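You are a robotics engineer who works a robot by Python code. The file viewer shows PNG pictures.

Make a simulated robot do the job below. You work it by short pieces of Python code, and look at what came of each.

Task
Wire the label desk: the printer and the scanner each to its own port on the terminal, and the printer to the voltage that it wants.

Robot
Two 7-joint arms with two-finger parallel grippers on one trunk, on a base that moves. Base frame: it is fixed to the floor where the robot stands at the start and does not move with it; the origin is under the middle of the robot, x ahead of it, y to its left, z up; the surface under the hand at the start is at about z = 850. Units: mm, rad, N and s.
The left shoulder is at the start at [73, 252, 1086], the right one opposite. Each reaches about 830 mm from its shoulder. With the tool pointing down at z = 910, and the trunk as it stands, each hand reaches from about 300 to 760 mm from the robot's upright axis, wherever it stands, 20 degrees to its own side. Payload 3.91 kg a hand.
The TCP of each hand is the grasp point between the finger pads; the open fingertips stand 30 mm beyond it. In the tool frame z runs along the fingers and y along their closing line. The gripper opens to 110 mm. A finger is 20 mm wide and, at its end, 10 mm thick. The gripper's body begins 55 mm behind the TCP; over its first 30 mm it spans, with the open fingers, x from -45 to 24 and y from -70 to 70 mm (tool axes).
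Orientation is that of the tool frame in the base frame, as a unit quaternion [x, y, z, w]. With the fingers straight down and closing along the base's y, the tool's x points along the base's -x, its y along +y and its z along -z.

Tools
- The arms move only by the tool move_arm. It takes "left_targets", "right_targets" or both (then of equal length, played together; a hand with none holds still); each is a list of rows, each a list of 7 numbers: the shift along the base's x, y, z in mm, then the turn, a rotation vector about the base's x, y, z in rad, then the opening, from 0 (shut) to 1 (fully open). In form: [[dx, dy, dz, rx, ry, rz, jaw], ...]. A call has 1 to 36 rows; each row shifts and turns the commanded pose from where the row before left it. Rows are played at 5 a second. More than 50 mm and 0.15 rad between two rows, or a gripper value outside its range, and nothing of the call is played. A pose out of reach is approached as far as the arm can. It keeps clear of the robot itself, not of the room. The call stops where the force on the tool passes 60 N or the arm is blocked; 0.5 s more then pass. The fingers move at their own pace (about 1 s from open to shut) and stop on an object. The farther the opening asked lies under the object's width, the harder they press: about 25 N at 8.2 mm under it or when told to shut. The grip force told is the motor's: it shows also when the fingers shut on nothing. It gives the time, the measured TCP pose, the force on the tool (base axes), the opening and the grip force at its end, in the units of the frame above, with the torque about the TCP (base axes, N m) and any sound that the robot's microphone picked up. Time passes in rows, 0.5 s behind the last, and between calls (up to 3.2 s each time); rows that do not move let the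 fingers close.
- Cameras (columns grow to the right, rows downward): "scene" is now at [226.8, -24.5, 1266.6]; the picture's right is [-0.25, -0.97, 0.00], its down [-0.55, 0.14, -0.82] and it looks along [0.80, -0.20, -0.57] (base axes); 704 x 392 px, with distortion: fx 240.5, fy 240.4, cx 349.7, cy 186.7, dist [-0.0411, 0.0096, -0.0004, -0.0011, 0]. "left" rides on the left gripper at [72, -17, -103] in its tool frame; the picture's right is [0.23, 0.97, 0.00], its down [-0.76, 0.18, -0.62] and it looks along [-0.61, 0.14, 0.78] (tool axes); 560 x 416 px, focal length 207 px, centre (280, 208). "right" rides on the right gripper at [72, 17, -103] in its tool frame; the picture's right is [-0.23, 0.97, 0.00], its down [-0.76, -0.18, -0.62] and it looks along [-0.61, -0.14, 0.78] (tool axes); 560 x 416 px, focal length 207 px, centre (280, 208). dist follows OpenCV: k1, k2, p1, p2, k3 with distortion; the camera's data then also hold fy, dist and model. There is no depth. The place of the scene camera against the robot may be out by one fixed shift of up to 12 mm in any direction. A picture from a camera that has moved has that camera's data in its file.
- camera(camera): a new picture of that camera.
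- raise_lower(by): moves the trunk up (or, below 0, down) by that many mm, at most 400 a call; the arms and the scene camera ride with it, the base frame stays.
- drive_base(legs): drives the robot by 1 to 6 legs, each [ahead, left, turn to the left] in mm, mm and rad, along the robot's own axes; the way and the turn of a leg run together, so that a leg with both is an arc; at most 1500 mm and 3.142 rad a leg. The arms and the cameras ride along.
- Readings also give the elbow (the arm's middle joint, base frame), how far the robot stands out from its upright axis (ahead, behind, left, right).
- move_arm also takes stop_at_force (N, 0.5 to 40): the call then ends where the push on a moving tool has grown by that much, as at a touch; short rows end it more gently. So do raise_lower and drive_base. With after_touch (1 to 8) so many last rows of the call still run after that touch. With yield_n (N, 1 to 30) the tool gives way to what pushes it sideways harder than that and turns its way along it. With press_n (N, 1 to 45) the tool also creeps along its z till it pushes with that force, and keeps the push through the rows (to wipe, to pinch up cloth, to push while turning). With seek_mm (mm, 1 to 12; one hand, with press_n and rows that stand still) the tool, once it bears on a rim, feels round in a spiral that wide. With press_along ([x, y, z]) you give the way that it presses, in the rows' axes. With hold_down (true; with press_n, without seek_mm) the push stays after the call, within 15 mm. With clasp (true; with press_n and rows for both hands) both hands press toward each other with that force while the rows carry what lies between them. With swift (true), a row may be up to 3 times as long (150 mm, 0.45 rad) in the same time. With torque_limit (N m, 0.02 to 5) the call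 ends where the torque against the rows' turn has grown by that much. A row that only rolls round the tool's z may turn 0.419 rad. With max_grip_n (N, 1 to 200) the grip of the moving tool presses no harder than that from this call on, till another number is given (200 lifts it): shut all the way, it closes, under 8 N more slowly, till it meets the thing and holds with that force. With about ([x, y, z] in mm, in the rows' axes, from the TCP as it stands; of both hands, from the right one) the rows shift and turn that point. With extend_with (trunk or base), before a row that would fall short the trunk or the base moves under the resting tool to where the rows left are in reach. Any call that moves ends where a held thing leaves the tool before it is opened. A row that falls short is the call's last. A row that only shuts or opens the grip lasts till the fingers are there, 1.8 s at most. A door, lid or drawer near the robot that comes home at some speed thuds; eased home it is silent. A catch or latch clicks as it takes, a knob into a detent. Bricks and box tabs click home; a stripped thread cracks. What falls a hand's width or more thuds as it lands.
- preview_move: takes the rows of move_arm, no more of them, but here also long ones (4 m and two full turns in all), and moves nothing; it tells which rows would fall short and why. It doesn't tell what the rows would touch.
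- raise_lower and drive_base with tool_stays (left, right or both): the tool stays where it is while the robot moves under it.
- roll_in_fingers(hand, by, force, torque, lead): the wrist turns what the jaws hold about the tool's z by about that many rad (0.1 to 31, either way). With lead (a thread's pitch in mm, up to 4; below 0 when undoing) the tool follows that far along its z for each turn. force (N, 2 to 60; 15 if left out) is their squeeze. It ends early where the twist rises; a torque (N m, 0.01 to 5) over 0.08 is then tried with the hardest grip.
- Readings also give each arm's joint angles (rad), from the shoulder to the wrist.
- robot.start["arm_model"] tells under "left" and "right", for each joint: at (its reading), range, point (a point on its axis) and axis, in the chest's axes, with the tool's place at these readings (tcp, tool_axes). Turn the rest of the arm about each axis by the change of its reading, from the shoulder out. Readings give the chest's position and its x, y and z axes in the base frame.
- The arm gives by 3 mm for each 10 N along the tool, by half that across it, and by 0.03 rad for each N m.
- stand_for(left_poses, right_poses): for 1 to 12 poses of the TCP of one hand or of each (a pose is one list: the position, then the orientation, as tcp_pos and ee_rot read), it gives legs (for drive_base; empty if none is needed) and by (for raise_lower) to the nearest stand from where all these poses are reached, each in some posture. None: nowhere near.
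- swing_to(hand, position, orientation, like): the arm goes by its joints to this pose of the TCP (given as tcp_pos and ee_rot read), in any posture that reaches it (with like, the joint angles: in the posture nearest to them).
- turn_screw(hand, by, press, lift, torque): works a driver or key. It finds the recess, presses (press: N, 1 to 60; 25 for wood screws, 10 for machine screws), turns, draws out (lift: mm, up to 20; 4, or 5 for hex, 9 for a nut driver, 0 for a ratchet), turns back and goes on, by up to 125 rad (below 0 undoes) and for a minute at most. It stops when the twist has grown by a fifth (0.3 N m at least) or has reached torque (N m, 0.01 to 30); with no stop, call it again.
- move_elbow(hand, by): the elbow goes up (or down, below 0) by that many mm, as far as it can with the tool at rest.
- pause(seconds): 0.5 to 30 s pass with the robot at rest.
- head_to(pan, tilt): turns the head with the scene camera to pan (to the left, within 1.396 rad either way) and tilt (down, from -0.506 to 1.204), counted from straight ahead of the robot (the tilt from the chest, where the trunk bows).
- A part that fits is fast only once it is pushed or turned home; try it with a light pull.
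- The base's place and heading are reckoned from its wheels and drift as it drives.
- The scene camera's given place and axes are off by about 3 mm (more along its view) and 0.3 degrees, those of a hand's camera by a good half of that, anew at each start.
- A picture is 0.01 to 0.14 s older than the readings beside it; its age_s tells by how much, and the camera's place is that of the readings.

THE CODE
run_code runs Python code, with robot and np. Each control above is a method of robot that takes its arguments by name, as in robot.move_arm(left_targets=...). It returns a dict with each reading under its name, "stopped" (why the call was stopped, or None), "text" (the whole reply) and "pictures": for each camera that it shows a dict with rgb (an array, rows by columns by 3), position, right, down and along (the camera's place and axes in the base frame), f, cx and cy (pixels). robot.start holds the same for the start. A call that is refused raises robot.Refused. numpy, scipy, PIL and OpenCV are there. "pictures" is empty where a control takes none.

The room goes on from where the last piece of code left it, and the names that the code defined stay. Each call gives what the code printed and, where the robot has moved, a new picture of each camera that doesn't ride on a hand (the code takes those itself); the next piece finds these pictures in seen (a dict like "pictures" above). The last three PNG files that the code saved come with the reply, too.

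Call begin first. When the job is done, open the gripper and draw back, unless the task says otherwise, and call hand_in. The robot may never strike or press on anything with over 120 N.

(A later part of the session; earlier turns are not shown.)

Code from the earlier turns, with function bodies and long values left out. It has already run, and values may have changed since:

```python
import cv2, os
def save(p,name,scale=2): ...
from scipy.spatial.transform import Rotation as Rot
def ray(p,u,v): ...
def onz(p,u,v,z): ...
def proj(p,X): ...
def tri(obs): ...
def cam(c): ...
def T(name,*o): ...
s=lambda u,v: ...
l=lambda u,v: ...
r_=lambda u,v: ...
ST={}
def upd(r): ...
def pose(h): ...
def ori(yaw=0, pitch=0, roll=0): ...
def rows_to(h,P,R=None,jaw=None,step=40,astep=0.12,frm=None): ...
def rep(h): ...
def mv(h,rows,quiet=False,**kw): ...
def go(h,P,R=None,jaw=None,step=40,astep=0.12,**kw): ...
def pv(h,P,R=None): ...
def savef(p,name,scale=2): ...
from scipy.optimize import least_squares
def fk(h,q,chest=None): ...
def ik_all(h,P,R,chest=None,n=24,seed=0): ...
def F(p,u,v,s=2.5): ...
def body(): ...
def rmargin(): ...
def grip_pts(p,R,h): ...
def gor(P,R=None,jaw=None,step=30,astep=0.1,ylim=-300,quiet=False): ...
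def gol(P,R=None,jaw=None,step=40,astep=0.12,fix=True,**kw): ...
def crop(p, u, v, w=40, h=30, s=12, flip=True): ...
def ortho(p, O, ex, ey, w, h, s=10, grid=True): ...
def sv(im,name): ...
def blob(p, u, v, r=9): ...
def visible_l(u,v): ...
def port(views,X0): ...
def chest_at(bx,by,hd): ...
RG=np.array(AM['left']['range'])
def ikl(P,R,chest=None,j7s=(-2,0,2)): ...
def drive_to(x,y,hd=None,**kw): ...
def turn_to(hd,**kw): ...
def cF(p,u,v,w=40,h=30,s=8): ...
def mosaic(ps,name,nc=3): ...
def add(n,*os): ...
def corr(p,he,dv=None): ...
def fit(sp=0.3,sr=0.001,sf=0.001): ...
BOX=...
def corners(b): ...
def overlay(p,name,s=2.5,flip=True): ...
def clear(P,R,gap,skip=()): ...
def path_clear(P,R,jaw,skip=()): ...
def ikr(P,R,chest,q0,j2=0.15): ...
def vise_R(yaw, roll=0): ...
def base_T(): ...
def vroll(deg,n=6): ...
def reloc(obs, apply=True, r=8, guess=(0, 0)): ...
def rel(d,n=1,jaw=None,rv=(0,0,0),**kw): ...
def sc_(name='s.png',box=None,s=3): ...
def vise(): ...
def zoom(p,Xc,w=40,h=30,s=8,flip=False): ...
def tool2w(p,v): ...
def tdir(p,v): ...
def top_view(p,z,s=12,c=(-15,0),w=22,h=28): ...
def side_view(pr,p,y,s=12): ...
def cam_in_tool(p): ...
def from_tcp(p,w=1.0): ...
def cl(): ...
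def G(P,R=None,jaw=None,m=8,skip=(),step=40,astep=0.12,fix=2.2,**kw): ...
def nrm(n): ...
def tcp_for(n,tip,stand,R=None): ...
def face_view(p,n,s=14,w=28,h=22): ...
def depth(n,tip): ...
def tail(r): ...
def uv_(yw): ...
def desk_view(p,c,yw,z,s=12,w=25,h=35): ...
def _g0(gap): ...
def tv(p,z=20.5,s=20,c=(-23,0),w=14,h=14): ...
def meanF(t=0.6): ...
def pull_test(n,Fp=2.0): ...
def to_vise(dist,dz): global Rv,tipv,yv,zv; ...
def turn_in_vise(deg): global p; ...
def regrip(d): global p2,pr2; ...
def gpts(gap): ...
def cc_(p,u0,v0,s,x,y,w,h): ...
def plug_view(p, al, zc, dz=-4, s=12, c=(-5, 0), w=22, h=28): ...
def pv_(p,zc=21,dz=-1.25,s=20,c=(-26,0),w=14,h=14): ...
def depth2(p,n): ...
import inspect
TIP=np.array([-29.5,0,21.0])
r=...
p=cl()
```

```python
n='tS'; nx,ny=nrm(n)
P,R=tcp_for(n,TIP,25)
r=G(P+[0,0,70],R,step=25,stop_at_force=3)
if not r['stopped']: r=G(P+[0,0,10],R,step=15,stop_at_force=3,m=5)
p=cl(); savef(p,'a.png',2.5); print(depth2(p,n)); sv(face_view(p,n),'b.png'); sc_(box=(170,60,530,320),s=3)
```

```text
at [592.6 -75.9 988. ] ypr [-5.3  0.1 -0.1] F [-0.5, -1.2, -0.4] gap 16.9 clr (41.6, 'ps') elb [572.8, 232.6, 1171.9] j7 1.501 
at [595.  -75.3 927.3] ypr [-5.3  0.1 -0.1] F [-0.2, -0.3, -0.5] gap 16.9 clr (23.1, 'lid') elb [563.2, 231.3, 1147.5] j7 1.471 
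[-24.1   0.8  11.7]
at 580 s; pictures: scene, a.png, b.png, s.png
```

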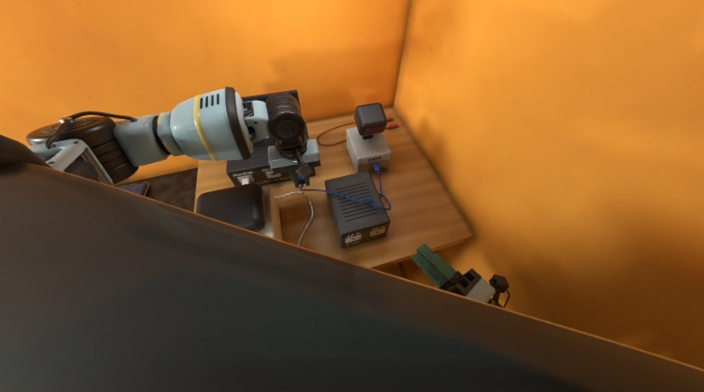

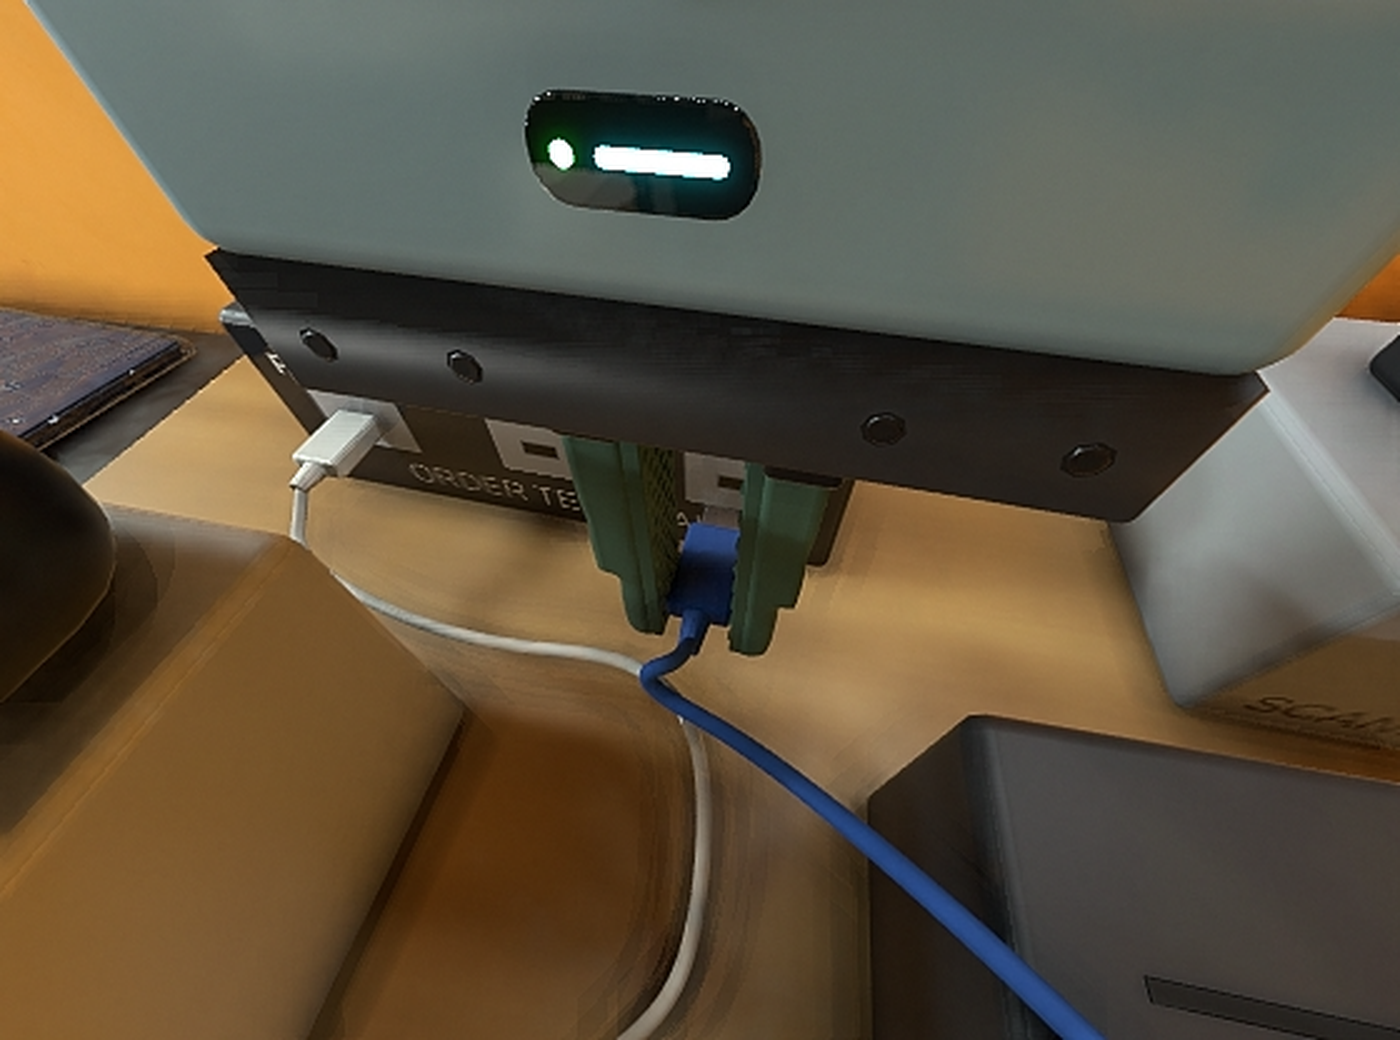

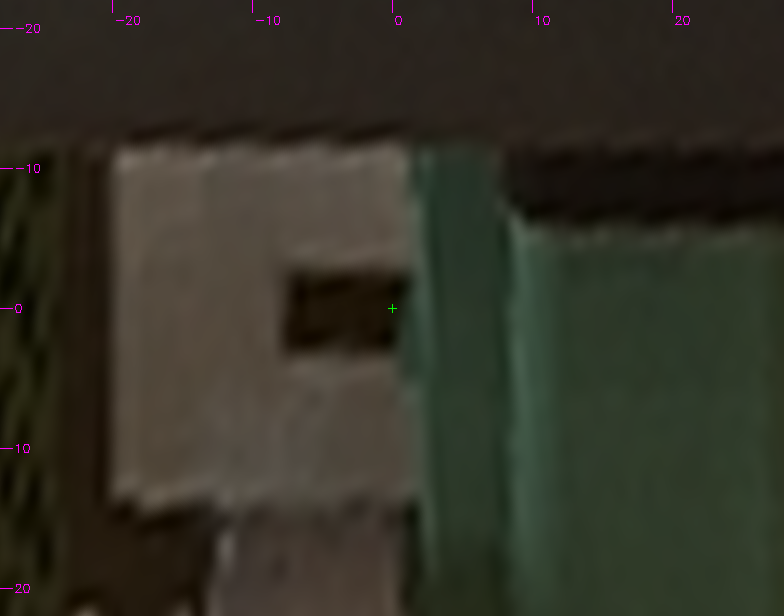

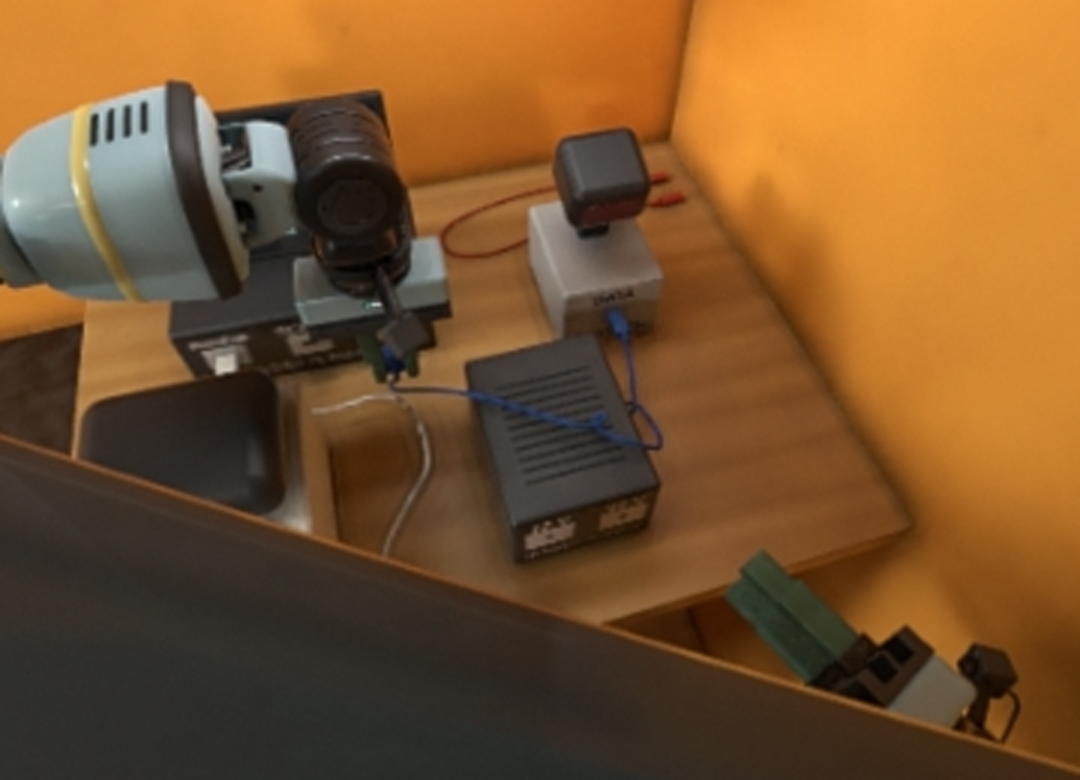

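```python
p0=p
P,R=tcp_for(n,TIP,11)
r=G(P,R,step=8,stop_at_force=3,m=3)
p=cl(); print(depth2(p,n)); sv(np.hstack([face_view(p0,'tM'),face_view(p,n)]),'a.png'); sv(tv(p,19,c=(-28,0),w=14,h=20),'b.png')
```

```text
at [608.8 -76.7 916.4] ypr [-5.4  0.  -0.2] F [-0.5, -0.8, 0.4] gap 16.9 clr (25.2, 'lid') elb [563.2, 229.7, 1148.6] j7 1.419 
[-10.1   1.   -0. ]
at 582 s; pictures: scene, a.png, b.png
```

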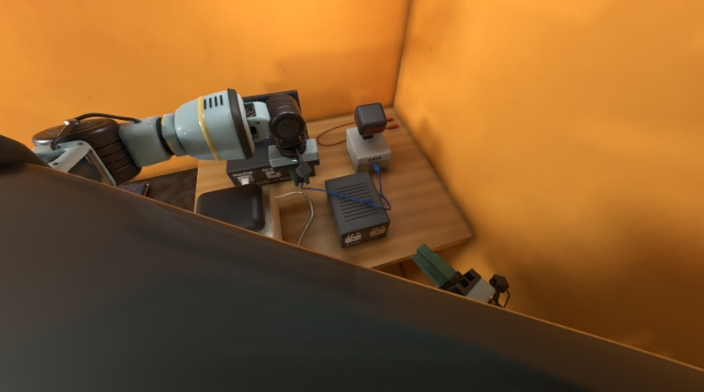

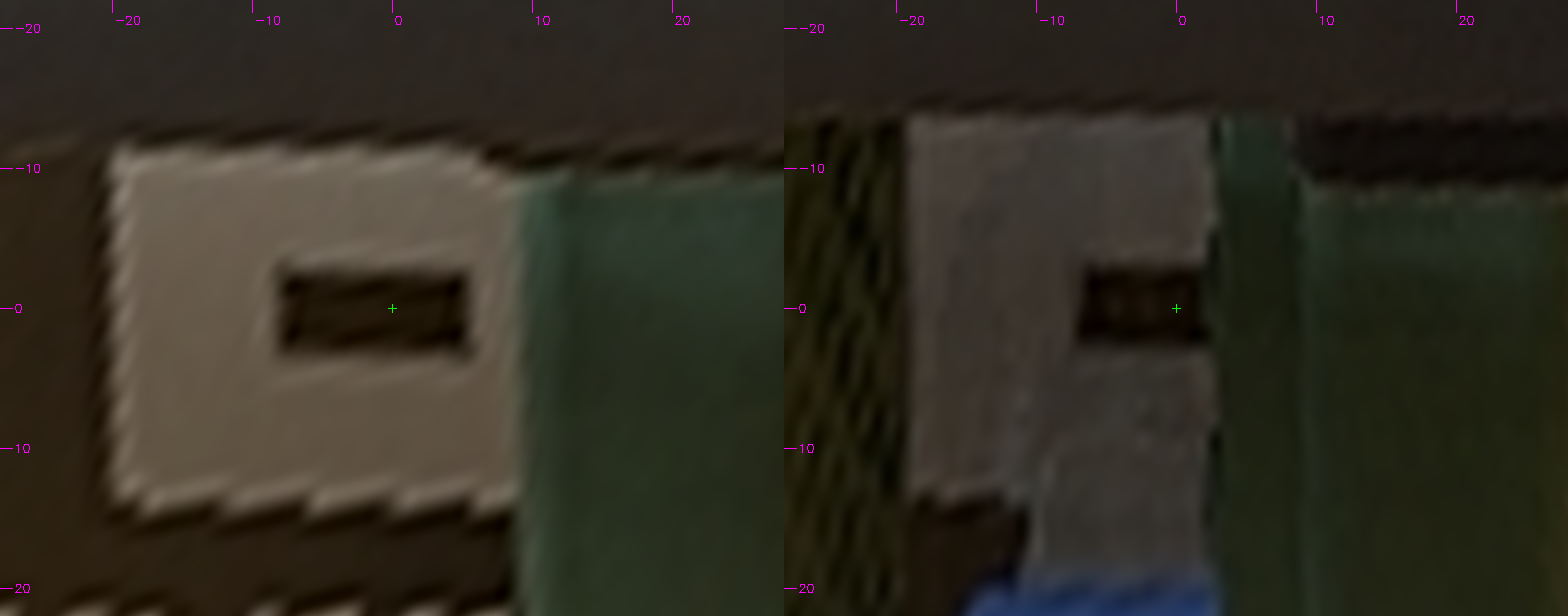

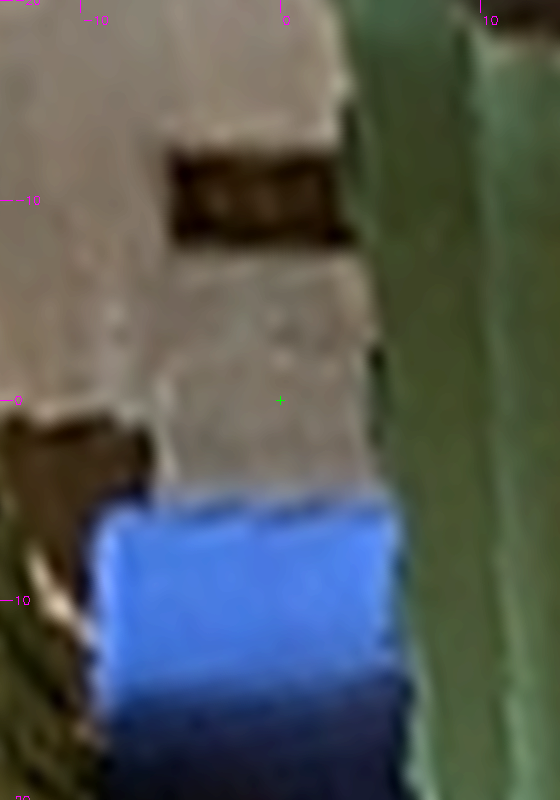

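```python
rel(-ny*0.8,1)
r=rel(nx*12,15,stop_at_force=3)
p=cl(); print(depth2(p,n), r['stopped'], meanF()); sv(np.hstack([tv(p,19,c=(-28,0),w=14,h=16)]),'a.png')
```

```text
left p [608.6 -78.1 915.3] z [-0.0, -0.002, -1.0] y [0.094, 0.996, -0.002] F [0.0, -0.7, 0.7] T [0.0, 0.01, 0.01] gap 16.9 gf 24.5 stop None
left p [618.8 -77.6 913.9] z [-0.004, -0.002, -1.0] y [0.094, 0.996, -0.002] F [-1.6, -0.3, -3.0] T [0.04, 0.11, 0.02] gap 16.9 gf 25.1 stop None
[ 0.4  0.5 -2.1] None [-2.7  0.3 -3.8]
at 587 s; pictures: scene, a.png
```

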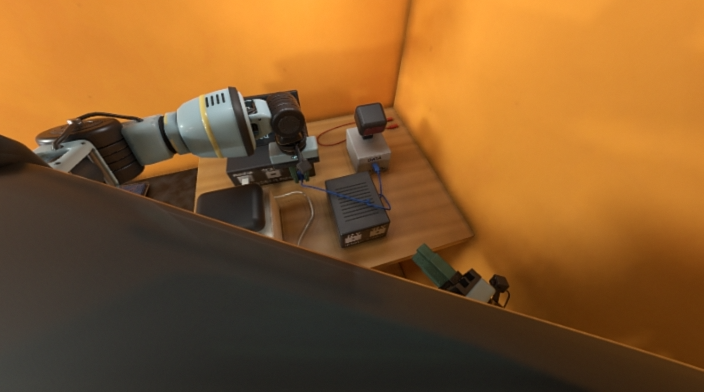

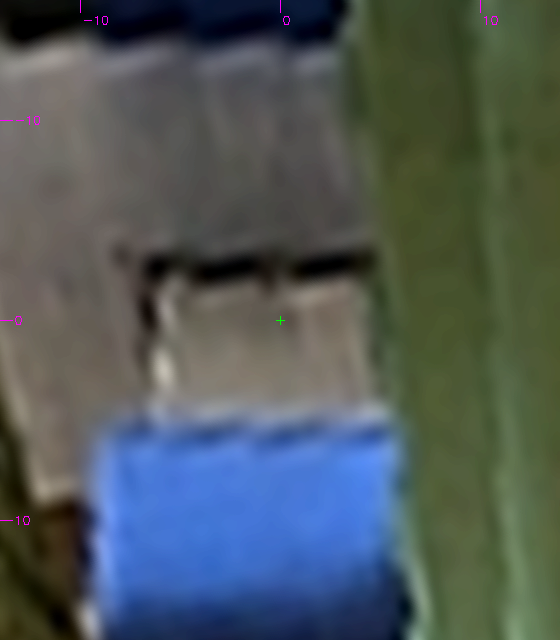

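```python
rel([0,0,-1.1],1); print(meanF())
r=rel(nx*6,12,stop_at_force=11)
p=cl(); print(depth2(p,n), r['stopped'], meanF(), tail(r)); sv(np.hstack([tv(p,17.5,c=(-28,0),w=14,h=16)]),'a.png')
```

```text
left p [620.1 -76.8 914. ] z [-0.004, -0.002, -1.0] y [0.094, 0.996, -0.002] F [-2.0, 0.7, -2.1] T [0.01, 0.09, 0.03] gap 16.9 gf 24.8 stop None
[-1.3 -0.5 -0.5]
left p [622.6 -77.5 914.3] z [-0.006, -0.004, -1.0] y [0.096, 0.995, -0.004] F [-7.4, -0.2, 0.6] T [0.01, 0.13, 0.08] gap 16.9 gf 25.1 stop None
   | ['stops so far: 2']
[ 4.2  1.  -1.5] None [-7.4  1.4  1.1] None
at 591 s; pictures: scene, a.png
```

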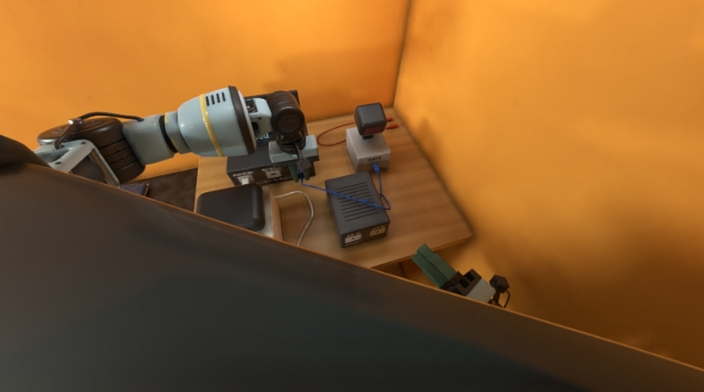

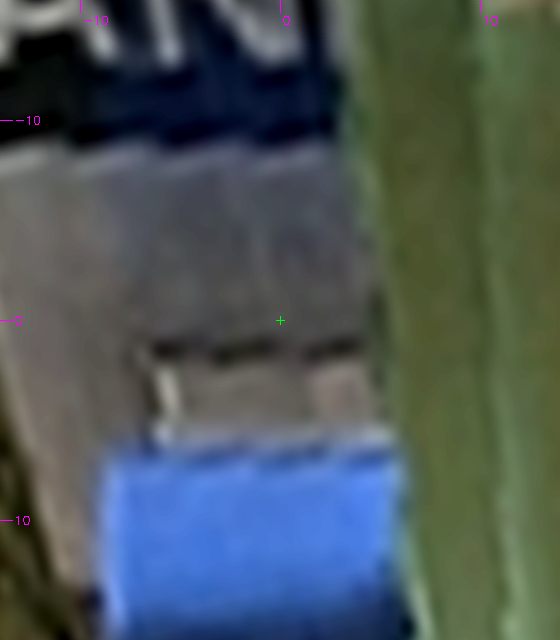

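```python
r=rel(nx*7.5,15,stop_at_force=14)
p=cl(); print(depth2(p,n), r['stopped'], meanF()); tail(r); sv(np.hstack([tv(p,17.5,c=(-28,0),w=14,h=16)]),'a.png')
```

```text
left p [629.4 -78.3 914.7] z [-0.01, -0.004, -1.0] y [0.096, 0.995, -0.004] F [-10.8, 1.3, -0.3] T [0.01, 0.2, 0.04] gap 16.9 gf 25.1 stop None
   >> heard: snap
[10.3  0.1 -1. ] None [-11.1   1.1   1. ]
   | ['heard: snap', 'stops so far: 2']
at 596 s; pictures: scene, a.png
```

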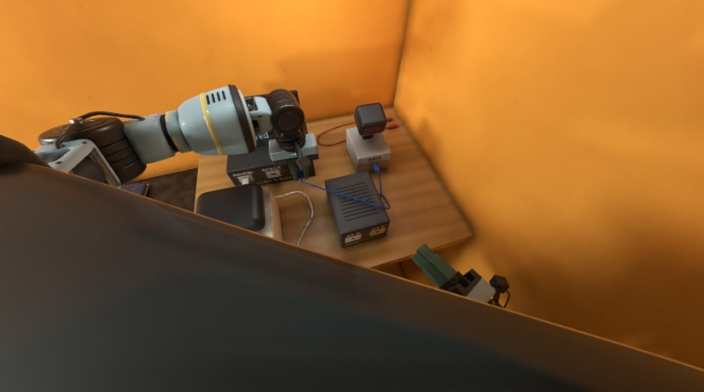

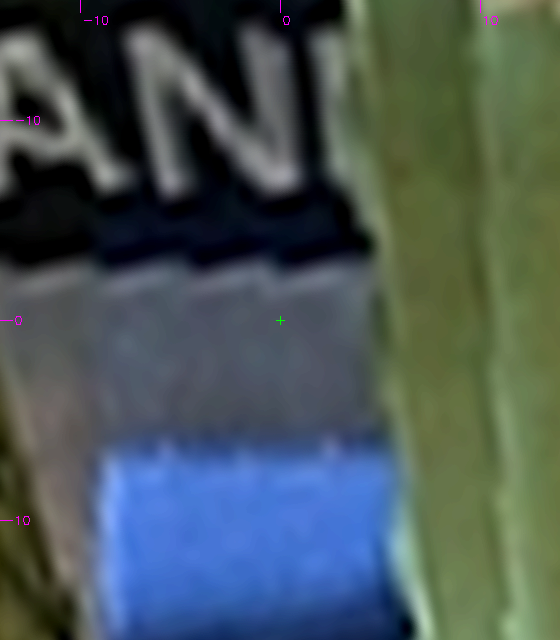

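```python
p=pull_test(n); print(depth2(p,n)); a=tv(p,17.5,c=(-28,0),w=14,h=16)
rel([0,0,0],2,jaw=0.27)
r=rel([0,0,35],4,stop_at_force=3)
r=G([570,-85,1010],ori(-10,10),step=20,stop_at_force=3)
p=cl(); sv(a,'b.png'); savef(p,'a.png',2.5); sc_(box=(170,60,530,320),s=3)
```

```text
pull 2.6 after backing 6.7 [ 2.6 -0.3 -0.5]
[10.   0.2 -1.7]
left p [626.8 -77.  915.1] z [0.002, -0.004, -1.0] y [0.094, 0.996, -0.004] F [0.3, 0.2, 0.0] T [0.03, -0.02, 0.0] gap 29.8 gf 0.0 stop None
left p [627.7 -76.6 950.9] z [0.002, -0.006, -1.0] y [0.094, 0.996, -0.006] F [-0.2, -0.1, -0.2] T [0.02, 0.0, 0.01] gap 29.8 gf 0.0 stop None
at [ 570.1  -86.2 1011.1] ypr [-10.1  10.1   0.1] F [-0.5, -0.2, 0.2] gap 29.8 clr (14.7, 'term') elb [574.6, 225.4, 1176.8] j7 1.592
at 610 s; pictures: scene, b.png, a.png, s.png
```

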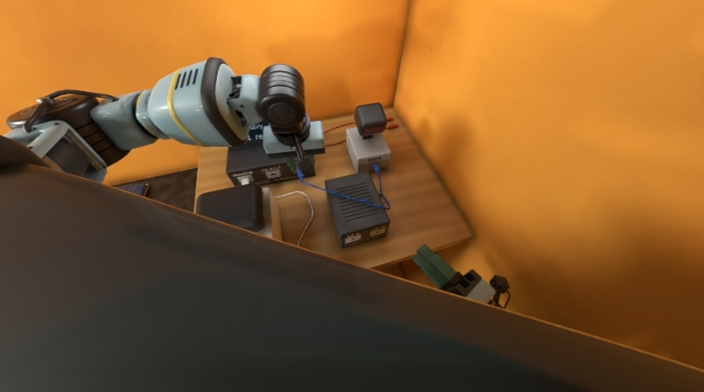

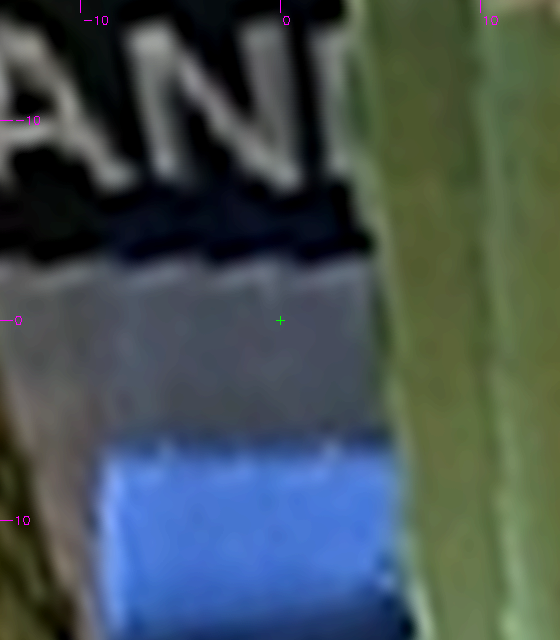

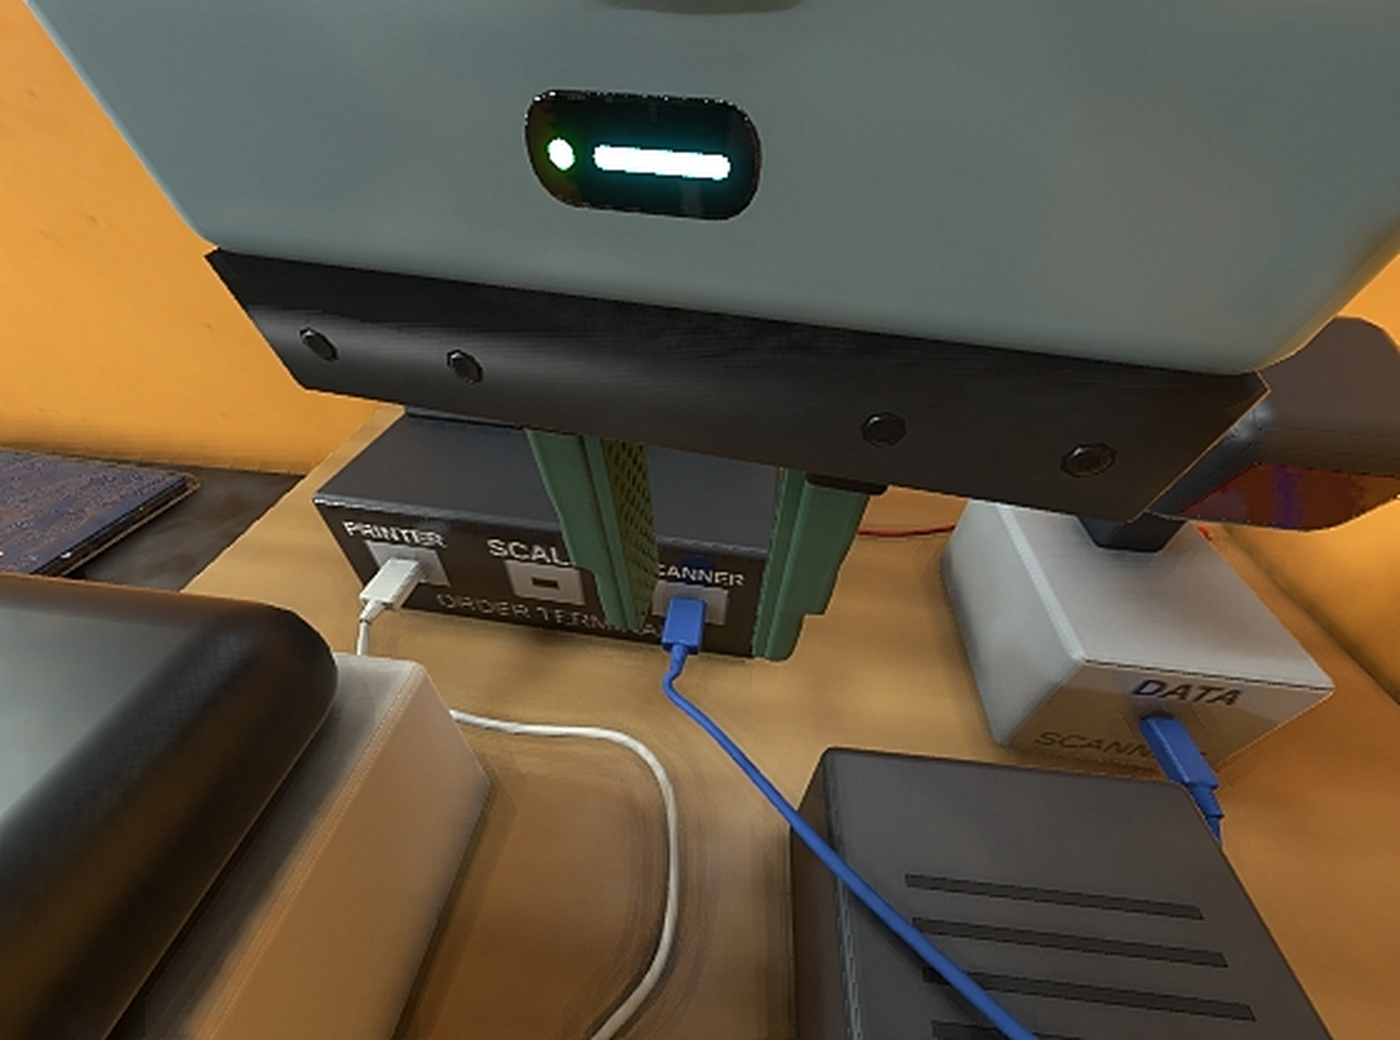

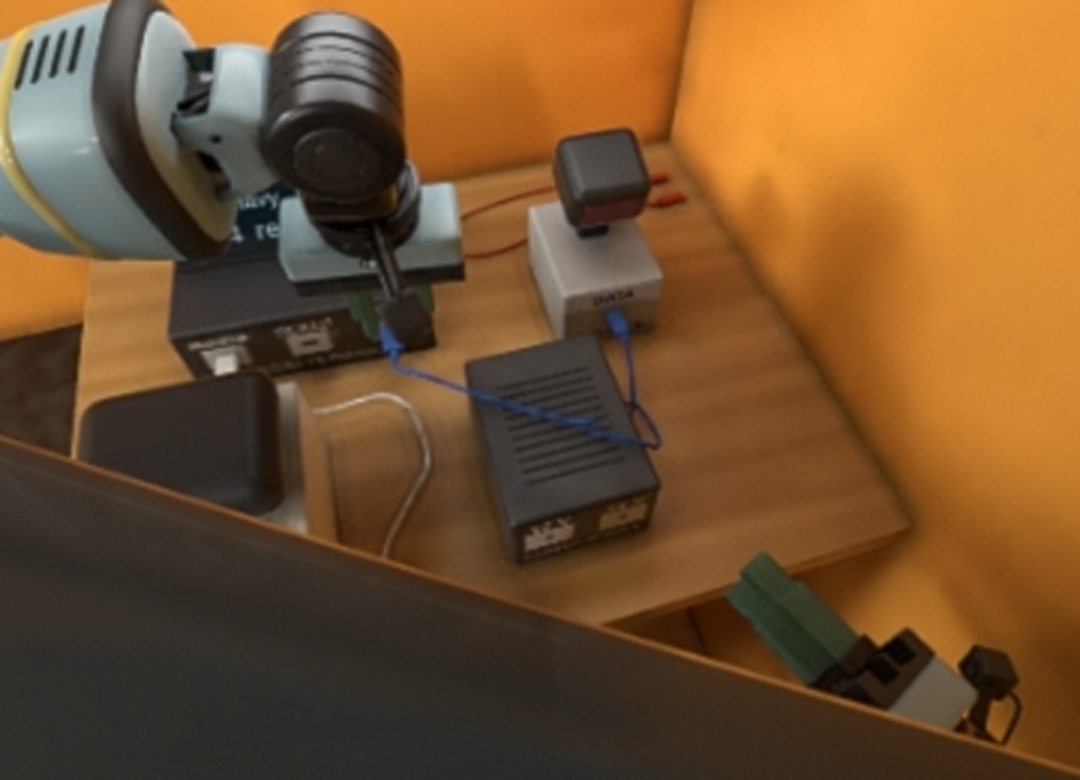

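```python
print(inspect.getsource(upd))
_upd0=upd
def upd(r):
    r=_upd0(r)
    for ln in r['text'].split('\n'):
        if any(w in ln.lower() for w in ('leant','lean','bump','blocked','struck','left the')): print('   !!',ln)
    return r
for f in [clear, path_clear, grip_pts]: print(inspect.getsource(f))
ps=cam('scene')
sv(ortho(ps,[790,-300,853],[0,-1,0],[-1,0,0],200,110,3.4),'a.png')
```

```text
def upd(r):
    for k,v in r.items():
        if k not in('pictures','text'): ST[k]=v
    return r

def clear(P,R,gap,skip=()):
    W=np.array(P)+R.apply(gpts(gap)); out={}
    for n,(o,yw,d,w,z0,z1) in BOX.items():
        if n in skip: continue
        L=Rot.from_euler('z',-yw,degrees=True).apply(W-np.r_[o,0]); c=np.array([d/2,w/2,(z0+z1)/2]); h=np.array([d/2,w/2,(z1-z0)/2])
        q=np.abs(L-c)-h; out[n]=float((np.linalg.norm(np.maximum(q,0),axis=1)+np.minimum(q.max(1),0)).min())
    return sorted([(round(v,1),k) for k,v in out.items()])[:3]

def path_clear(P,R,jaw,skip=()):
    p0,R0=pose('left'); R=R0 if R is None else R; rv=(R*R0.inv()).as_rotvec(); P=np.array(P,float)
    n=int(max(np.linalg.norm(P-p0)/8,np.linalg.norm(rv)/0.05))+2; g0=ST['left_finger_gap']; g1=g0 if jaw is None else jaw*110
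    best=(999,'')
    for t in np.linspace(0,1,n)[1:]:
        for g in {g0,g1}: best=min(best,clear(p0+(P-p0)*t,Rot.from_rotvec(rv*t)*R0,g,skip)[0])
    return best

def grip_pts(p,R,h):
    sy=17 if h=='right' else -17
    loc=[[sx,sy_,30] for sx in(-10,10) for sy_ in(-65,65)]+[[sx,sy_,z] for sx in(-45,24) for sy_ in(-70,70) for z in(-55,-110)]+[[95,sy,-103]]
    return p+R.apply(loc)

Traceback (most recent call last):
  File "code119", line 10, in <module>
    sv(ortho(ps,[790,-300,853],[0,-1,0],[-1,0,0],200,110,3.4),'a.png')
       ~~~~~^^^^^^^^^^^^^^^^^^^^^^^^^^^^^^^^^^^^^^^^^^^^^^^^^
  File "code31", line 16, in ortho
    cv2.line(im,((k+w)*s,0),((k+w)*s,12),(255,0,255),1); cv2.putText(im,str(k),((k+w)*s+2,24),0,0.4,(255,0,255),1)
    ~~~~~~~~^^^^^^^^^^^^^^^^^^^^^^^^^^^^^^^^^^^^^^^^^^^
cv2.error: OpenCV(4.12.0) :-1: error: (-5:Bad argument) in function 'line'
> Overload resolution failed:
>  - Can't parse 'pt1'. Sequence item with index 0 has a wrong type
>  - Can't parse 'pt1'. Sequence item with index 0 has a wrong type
at 610 s; pictures: none, as the robot has not moved
```

```python
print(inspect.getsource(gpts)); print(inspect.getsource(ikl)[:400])
sv(ortho(ps,[790,-300,853],[0,-1,0],[-1,0,0],190,110,4),'a.png')
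```

```text
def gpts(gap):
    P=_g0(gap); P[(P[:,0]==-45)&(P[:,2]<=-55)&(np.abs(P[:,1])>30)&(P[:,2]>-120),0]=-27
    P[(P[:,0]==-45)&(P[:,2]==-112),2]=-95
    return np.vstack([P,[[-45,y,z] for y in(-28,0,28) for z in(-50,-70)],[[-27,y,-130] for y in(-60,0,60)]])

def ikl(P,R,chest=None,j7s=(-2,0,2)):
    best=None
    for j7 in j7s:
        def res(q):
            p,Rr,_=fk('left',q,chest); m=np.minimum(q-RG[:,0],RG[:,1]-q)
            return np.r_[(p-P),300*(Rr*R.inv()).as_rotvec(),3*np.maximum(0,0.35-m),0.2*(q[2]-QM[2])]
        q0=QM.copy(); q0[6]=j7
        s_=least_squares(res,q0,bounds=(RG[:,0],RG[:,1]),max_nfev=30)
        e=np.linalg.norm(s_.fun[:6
at 610 s; pictures: a.png
```

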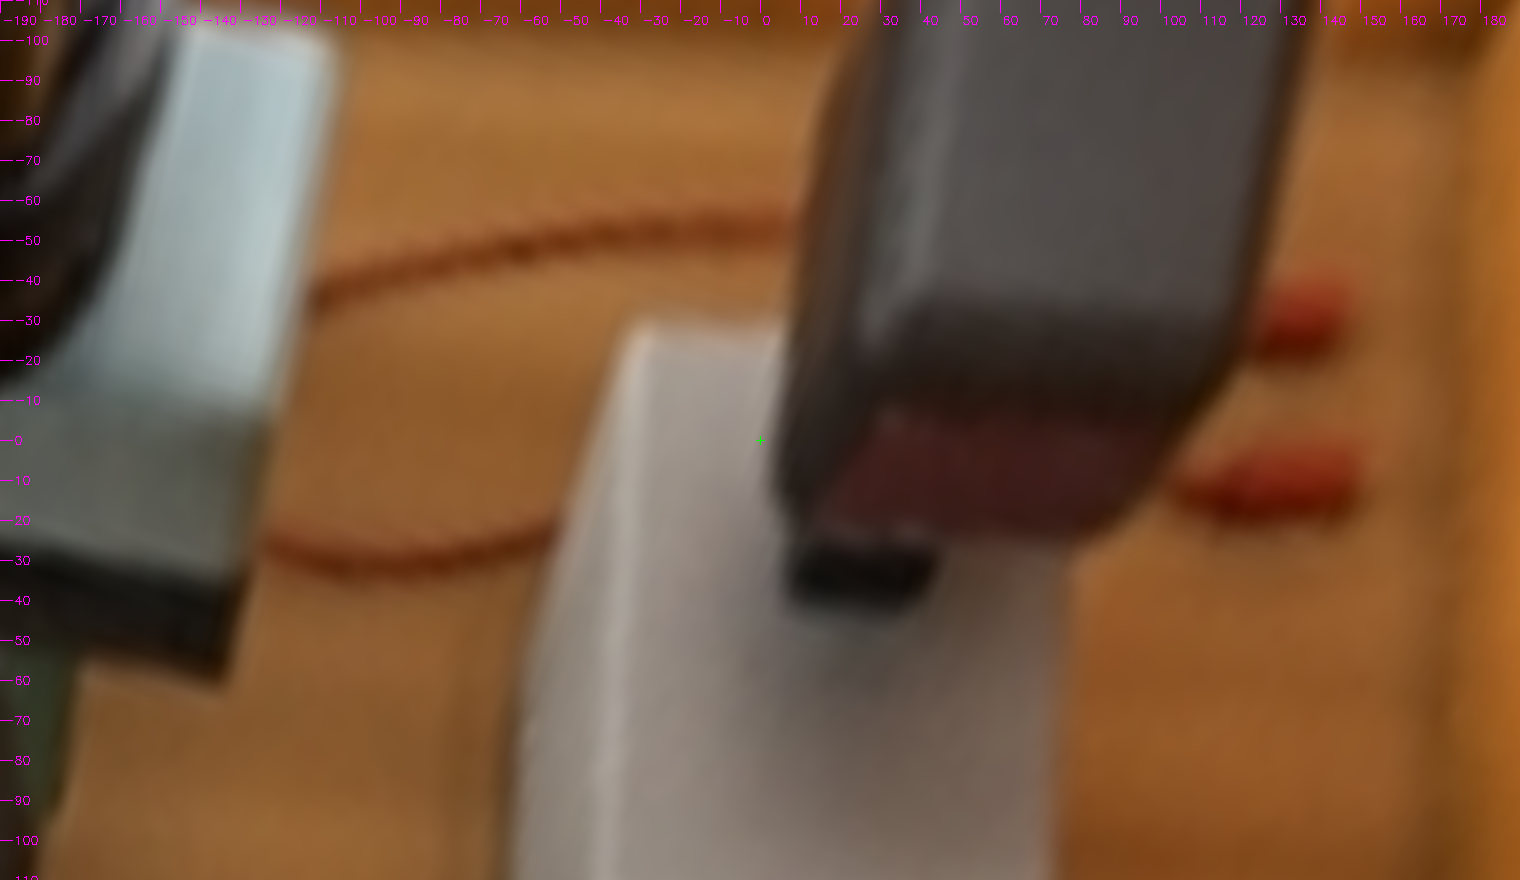

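```python
q=np.array(ST['left_joint angles']); tcp,Rt,pts=fk('left',q); print(tcp,pts.round(0))
im=cv2.resize(ps['rgb'],None,fx=2.5,fy=2.5,interpolation=cv2.INTER_CUBIC)
def circ(P,r,col):
    P=np.array(P); v=P-np.array(ps['position']); v/=np.linalg.norm(v); a=np.cross(v,[0,0,1]); a/=np.linalg.norm(a); b=np.cross(v,a)
    C=[proj(ps,P+r*(np.cos(t)*a+np.sin(t)*b)) for t in np.linspace(0,2*np.pi,40)]
    cv2.polylines(im,[np.int32((np.array(C)+.5)*2.5)],True,col,1)
for t,r in [(0,55),(0.3,45),(0.55,55),(0.7,55),(1,50)]:
    circ(pts[3]+(pts[5]-pts[3])*t,r,(0,255,0))
circ(pts[6],40,(255,0,255))
sv(im[:620,:1100],'a.png')
```

```text
[ 570.5   -85.63 1011.26] [[ 215.  106. 1258.]
 [ 256.  163. 1258.]
 [ 349.  190. 1235.]
 [ 574.  226. 1180.]
 [ 582.  123. 1181.]
 [ 538.  -80. 1198.]
 [ 547.  -82. 1144.]]
at 610 s; pictures: a.png
```

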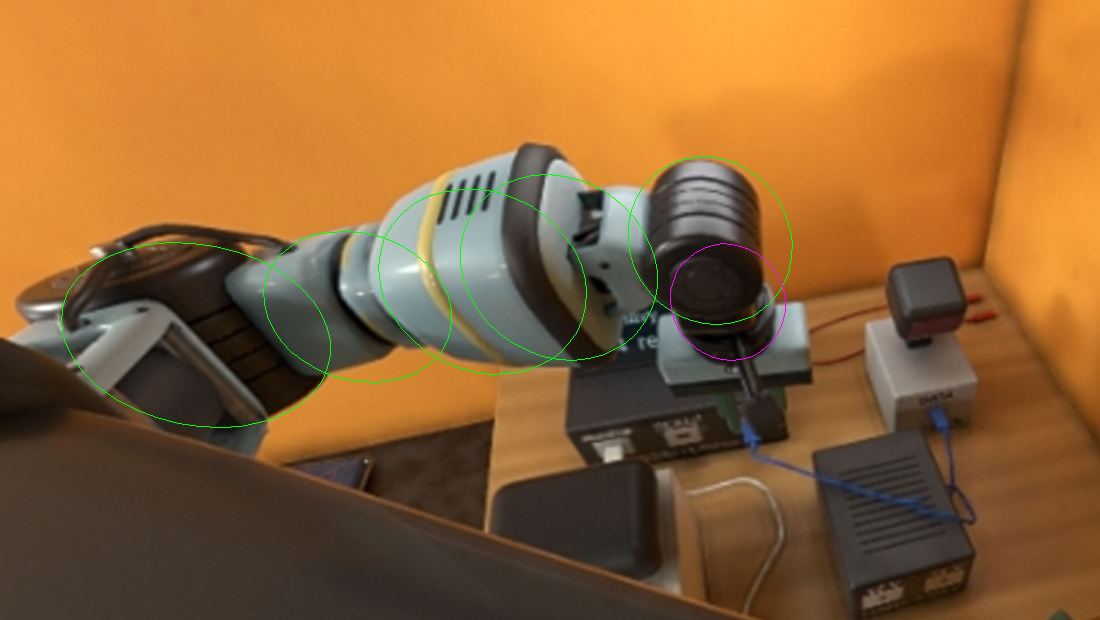

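```python
def boxd(W,skip=()):
    out={}
    for n,(o,yw,d,w,z0,z1) in BOX.items():
        if n in skip: continue
        L=Rot.from_euler('z',-yw,degrees=True).apply(np.atleast_2d(W)-np.r_[o,0]); c=np.array([d/2,w/2,(z0+z1)/2]); h=np.array([d/2,w/2,(z1-z0)/2])
        q=np.abs(L-c)-h; out[n]=np.linalg.norm(np.maximum(q,0),axis=1)+np.minimum(q.max(1),0)
    return out
def armclear(q,chest=None):
    tcp,Rt,pts=fk('left',q,chest)
    a=np.cross(pts[5]-pts[4],pts[6]-pts[5]); a/=np.linalg.norm(a)+1e-9
    S=[(pts[3],68),(pts[4],48),(pts[4]+(pts[5]-pts[4])*.3,56),(pts[4]+(pts[5]-pts[4])*.55,66),(pts[4]+(pts[5]-pts[4])*.8,48),(pts[5]+a*25,44),(pts[5]-a*25,44),(pts[6],42),((pts[2]+pts[3])/2,62)]
    W=np.array([s for s,_ in S]); rr=np.array([r for _,r in S])
    return sorted([(round(float((v-rr).min()),1),k,int((v-rr).argmin())) for k,v in boxd(W).items()])[0]
def ik_near(P,R,q0,chest=None):
    def res(q):
        p,Rr,_=fk('left',q,chest); return np.r_[(p-P),300*(Rr*R.inv()).as_rotvec(),0.5*(q-q0)]
    s_=least_squares(res,np.clip(q0,RG[:,0]+1e-3,RG[:,1]-1e-3),bounds=(RG[:,0],RG[:,1]),max_nfev=25)
    return np.linalg.norm(s_.fun[:6]),np.minimum(s_.x-RG[:,0],RG[:,1]-s_.x).min(),s_.x
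qn=np.array(ST['left_joint angles']); out=[]
for tipP in [(760,-190),(760,-205),(763,-225)]:
  for yw in (-90,-75,-60,-45):
    for pt in (-10,0,10,20):
      for rl in (0,8,16):
        R=ori(yw,pt,rl); P=np.array([*tipP,853.0])-R.apply([0,0,29])
        c=clear(P,R,22,skip=('desk',))[0]
        if c[0]<8: continue
        e,m,q=ik_near(P,R,qn)
        if e<2:
            ac=armclear(q); out.append((min(c[0],ac[0]),tipP,yw,pt,rl,c,ac,round(m,2),q.round(2),fk('left',q)[2][3].round(0)))
out.sort(key=lambda o:-o[0])
for o in out[:25]: print(o)
```

```text
at 610 s; pictures: none, as the robot has not moved
```

```python
for tipP in [(760,-205)]:
  for yw in (-90,-60,-30,0):
    for pt,rl in [(0,0),(15,0),(0,15),(15,15),(25,10),(0,30)]:
        R=ori(yw,pt,rl); P=np.array([*tipP,853.0])-R.apply([0,0,29])
        c=clear(P,R,22,skip=('desk',))[:2]
        e,m,q=ik_near(P,R,qn); print(tipP,yw,pt,rl,c,round(e,1),round(m,2),armclear(q),q.round(2))
```

```text
(760, -205) -90 0 0 [(-10.0, 'screen2'), (-7.4, 'screen')] 7.3 0.15 (3.4, 'screen2', 3) [ 1.41  0.08 -1.53  0.19  1.5  -1.27 -0.84]
(760, -205) -90 15 0 [(-22.2, 'screen'), (-17.1, 'screen2')] 0.0 0.65 (-41.8, 'screen2', 5) [ 1.38  0.39 -1.54  0.68  1.63 -1.07 -0.72]
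(760, -205) -90 0 15 [(-7.9, 'scn'), (-4.6, 'screen')] 0.0 0.73 (-1.7, 'head', 6) [ 1.36  0.33 -1.53  0.82  1.13 -1.2  -0.36]
(760, -205) -90 15 15 [(-9.7, 'screen'), (-1.4, 'screen2')] 0.0 0.93 (-25.5, 'screen2', 5) [ 1.36  0.53 -1.59  1.06  1.23 -0.93 -0.34]
(760, -205) -90 25 10 [(-18.4, 'screen'), (-16.4, 'term')] 0.0 0.98 (-47.8, 'screen2', 5) [ 1.22  0.58 -1.34  1.05  1.32 -0.87 -0.56]
(760, -205) -90 0 30 [(-8.8, 'scn'), (-8.6, 'head')] 0.0 0.79 (1.9, 'head', 6) [ 1.4   0.39 -1.73  1.07  0.88 -1.14  0.01]
(760, -205) -60 0 0 [(6.1, 'screen'), (7.0, 'scn')] 7.3 0.15 (3.0, 'screen2', 3) [ 1.4   0.08 -1.4   0.19  1.37 -1.29 -0.32]
(760, -205) -60 15 0 [(-9.4, 'screen2'), (0.5, 'screen')] 0.0 0.85 (-27.8, 'screen2', 5) [ 1.28  0.44 -1.34  0.88  1.25 -1.1   0.  ]
(760, -205) -60 0 15 [(-16.0, 'head'), (-12.2, 'scn')] 0.0 0.49 (-26.0, 'head', 6) [ 1.37  0.16 -1.49  0.52  1.11 -1.3   0.02]
(760, -205) -60 15 15 [(-8.2, 'scn'), (7.4, 'head')] 0.0 0.84 (17.5, 'screen2', 5) [ 1.34  0.44 -1.55  1.03  1.02 -1.1   0.29]
(760, -205) -60 25 10 [(-10.6, 'term'), (-10.2, 'screen')] 0.0 0.97 (-8.5, 'screen2', 5) [ 1.3   0.57 -1.53  1.18  1.   -0.9   0.33]
(760, -205) -60 0 30 [(-35.7, 'scn'), (-27.3, 'head')] 0.0 0.54 (-55.4, 'head', 6) [ 1.37  0.14 -1.65  0.64  0.93 -1.33  0.26]
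(760, -205) -30 0 0 [(6.9, 'head'), (7.0, 'scn')] 7.3 0.15 (2.8, 'screen2', 3) [ 1.38  0.08 -1.28  0.19  1.25 -1.3   0.2 ]
(760, -205) -30 15 0 [(-5.7, 'screen'), (0.3, 'term')] 0.0 0.82 (-2.4, 'screen2', 5) [ 1.3   0.42 -1.4   0.92  1.11 -1.14  0.66]
(760, -205) -30 0 15 [(-12.2, 'scn'), (-6.1, 'head')] 16.1 0.15 (-23.2, 'head', 6) [ 1.37 -0.01 -1.25  0.19  0.93 -1.36  0.35]
(760, -205) -30 15 15 [(-15.3, 'head'), (-14.9, 'scn')] 0.0 0.69 (-21.7, 'head', 6) [ 1.35  0.29 -1.54  0.82  0.98 -1.26  0.73]
(760, -205) -30 25 10 [(-11.4, 'scn'), (-9.1, 'head')] 0.0 0.85 (16.0, 'head', 6) [ 1.32  0.44 -1.56  1.1   0.85 -1.12  0.92]
(760, -205) -30 0 30 [(-35.6, 'scn'), (-28.7, 'head')] 31.7 0.15 (-44.2, 'head', 6) [ 1.36 -0.08 -1.38  0.19  0.8  -1.43  0.47]
(760, -205) 0 0 0 [(8.4, 'scn'), (9.7, 'head')] 7.3 0.15 (2.9, 'screen2', 3) [ 1.39  0.08 -1.35  0.19  1.32 -1.29  0.73]
(760, -205) 0 15 0 [(-3.8, 'head'), (-2.1, 'scn')] 0.0 0.73 (-2.2, 'head', 6) [ 1.32  0.33 -1.41  0.82  1.03 -1.24  1.19]
(760, -205) 0 0 15 [(-25.4, 'head'), (3.5, 'neck')] 37.5 0.15 (-14.6, 'head', 6) [ 1.39  0.02 -1.32  0.19  1.09 -1.43  0.83]
(760, -205) 0 15 15 [(-26.6, 'head'), (-15.5, 'scn')] 4.1 0.15 (-36.4, 'head', 6) [ 1.37 -0.04 -1.45  0.19  1.   -1.3   0.93]
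(760, -205) 0 25 10 [(-28.7, 'head'), (-23.0, 'scn')] 0.0 0.65 (-36.9, 'head', 6) [ 1.34  0.24 -1.54  0.8   0.87 -1.31  1.3 ]
(760, -205) 0 0 30 [(-25.4, 'head'), (-6.1, 'neck')] 71.2 0.15 (-26.3, 'head', 6) [ 1.38 -0.04 -1.41  0.19  0.99 -1.57  0.88]
at 610 s; pictures: none, as the robot has not moved
```

```python
from scipy.optimize import minimize
from scipy.interpolate import interp1d
strand=np.array([(790,-152),(768,-168),(760,-190),(760,-215),(767,-248),(773,-300),(776,-360),(777,-400),(779,-432)],float)
ss=np.r_[0,np.cumsum(np.linalg.norm(np.diff(strand,axis=0),axis=1))]; fs=interp1d(ss,strand,axis=0)
def gclear(P,R,gap,skip=('desk',)):
    W=np.array(P)+R.apply(gpts(gap)); return min((round(float(v.min()),1),k) for k,v in boxd(W,skip).items())
import time; t0=time.time()
def search(chest,sl,yaws,pitches,rolls,q0):
    out=[]
    for s in sl:
        c0=fs(s); d=fs(min(s+3,ss[-1]))-fs(s-3); cd=np.degrees(np.arctan2(d[1],d[0]))
        for yw in yaws:
            if abs(yw-cd)>46: continue
            for pt in pitches:
                for rl in rolls:
                    R=ori(yw,pt,rl); P=np.array([*c0,852.0+10*abs(np.sin(np.radians(pt)))])-R.apply([0,0,30])
                    c=gclear(P,R,20)
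                    if c[0]<5: continue
                    e,m,q=ik_near(P,R,q0,chest)
                    if e<1 and m>0.25:
                        ac=armclear(q,chest); out.append((min(c[0],ac[0]),c0.round(0).tolist(),yw,pt,rl,c,ac,round(float(m),2)))
    out.sort(key=lambda o:-o[0]); return out
for st in [(105,-38,-35.7),(105,-50,-50)]:
    o=search(chest_at(*st),[25,50,75,100,130,160,200,240,285],(-105,-90,-75,-60,-45,-30),(0,8,16,24,32),(0,7),np.array([1.35,.35,-1.5,.8,1.1,-1.2,0]))
    print(st,len(o),time.time()-t0)
    for x in o[:10]: print('  ',x)
```

```text
(105, -38, -35.7) 1 2.198282241821289
   (-1.3, [760.0, -214.0], -45, 8, 0, (6.6, 'screen2'), (-1.3, 'screen2', 4), 0.58)
(105, -50, -50) 4 4.507369041442871
   (-15.1, [773.0, -298.0], -105, 16, 0, (5.2, 'scn'), (-15.1, 'screen2', 3), 0.57)
   (-19.6, [760.0, -214.0], -45, 8, 0, (6.6, 'screen2'), (-19.6, 'screen2', 3), 0.77)
   (-26.1, [760.0, -214.0], -60, 0, 0, (7.0, 'scn'), (-26.1, 'screen2', 3), 0.68)
   (-27.6, [760.0, -214.0], -45, 0, 0, (7.0, 'scn'), (-27.6, 'screen2', 3), 0.66)
at 610 s; pictures: none, as the robot has not moved
```

```python
views=[]
r=G([600,-150,1075],ori(-25,20),jaw=0.5,step=25,stop_at_force=3); print(armclear(np.array(ST['left_joint angles'])))
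p=cl(); views.append(p); savef(p,'a.png',2.5)
r=G([720,-215,1090],ori(-40,25),step=25,stop_at_force=3); print(armclear(np.array(ST['left_joint angles'])))
p=cl(); views.append(p); savef(p,'b.png',2.5)
```

```text
at [ 599.2 -149.8 1076.3] ypr [-25.   20.6  -0.3] F [0.0, -0.5, 0.2] gap 54.9 clr (55.2, 'ps') elb [585.3, 182.3, 1207.6] j7 1.333 
(102.3, 'shelf', 5)
at [ 721.3 -216.4 1089.4] ypr [-39.9  24.9   0.2] F [0.1, -0.2, 0.3] gap 54.9 clr (18.2, 'head') elb [585.5, 129.5, 1217.6] j7 0.724 
(71.0, 'shelf', 3)
at 621 s; pictures: scene, a.png, b.png
```

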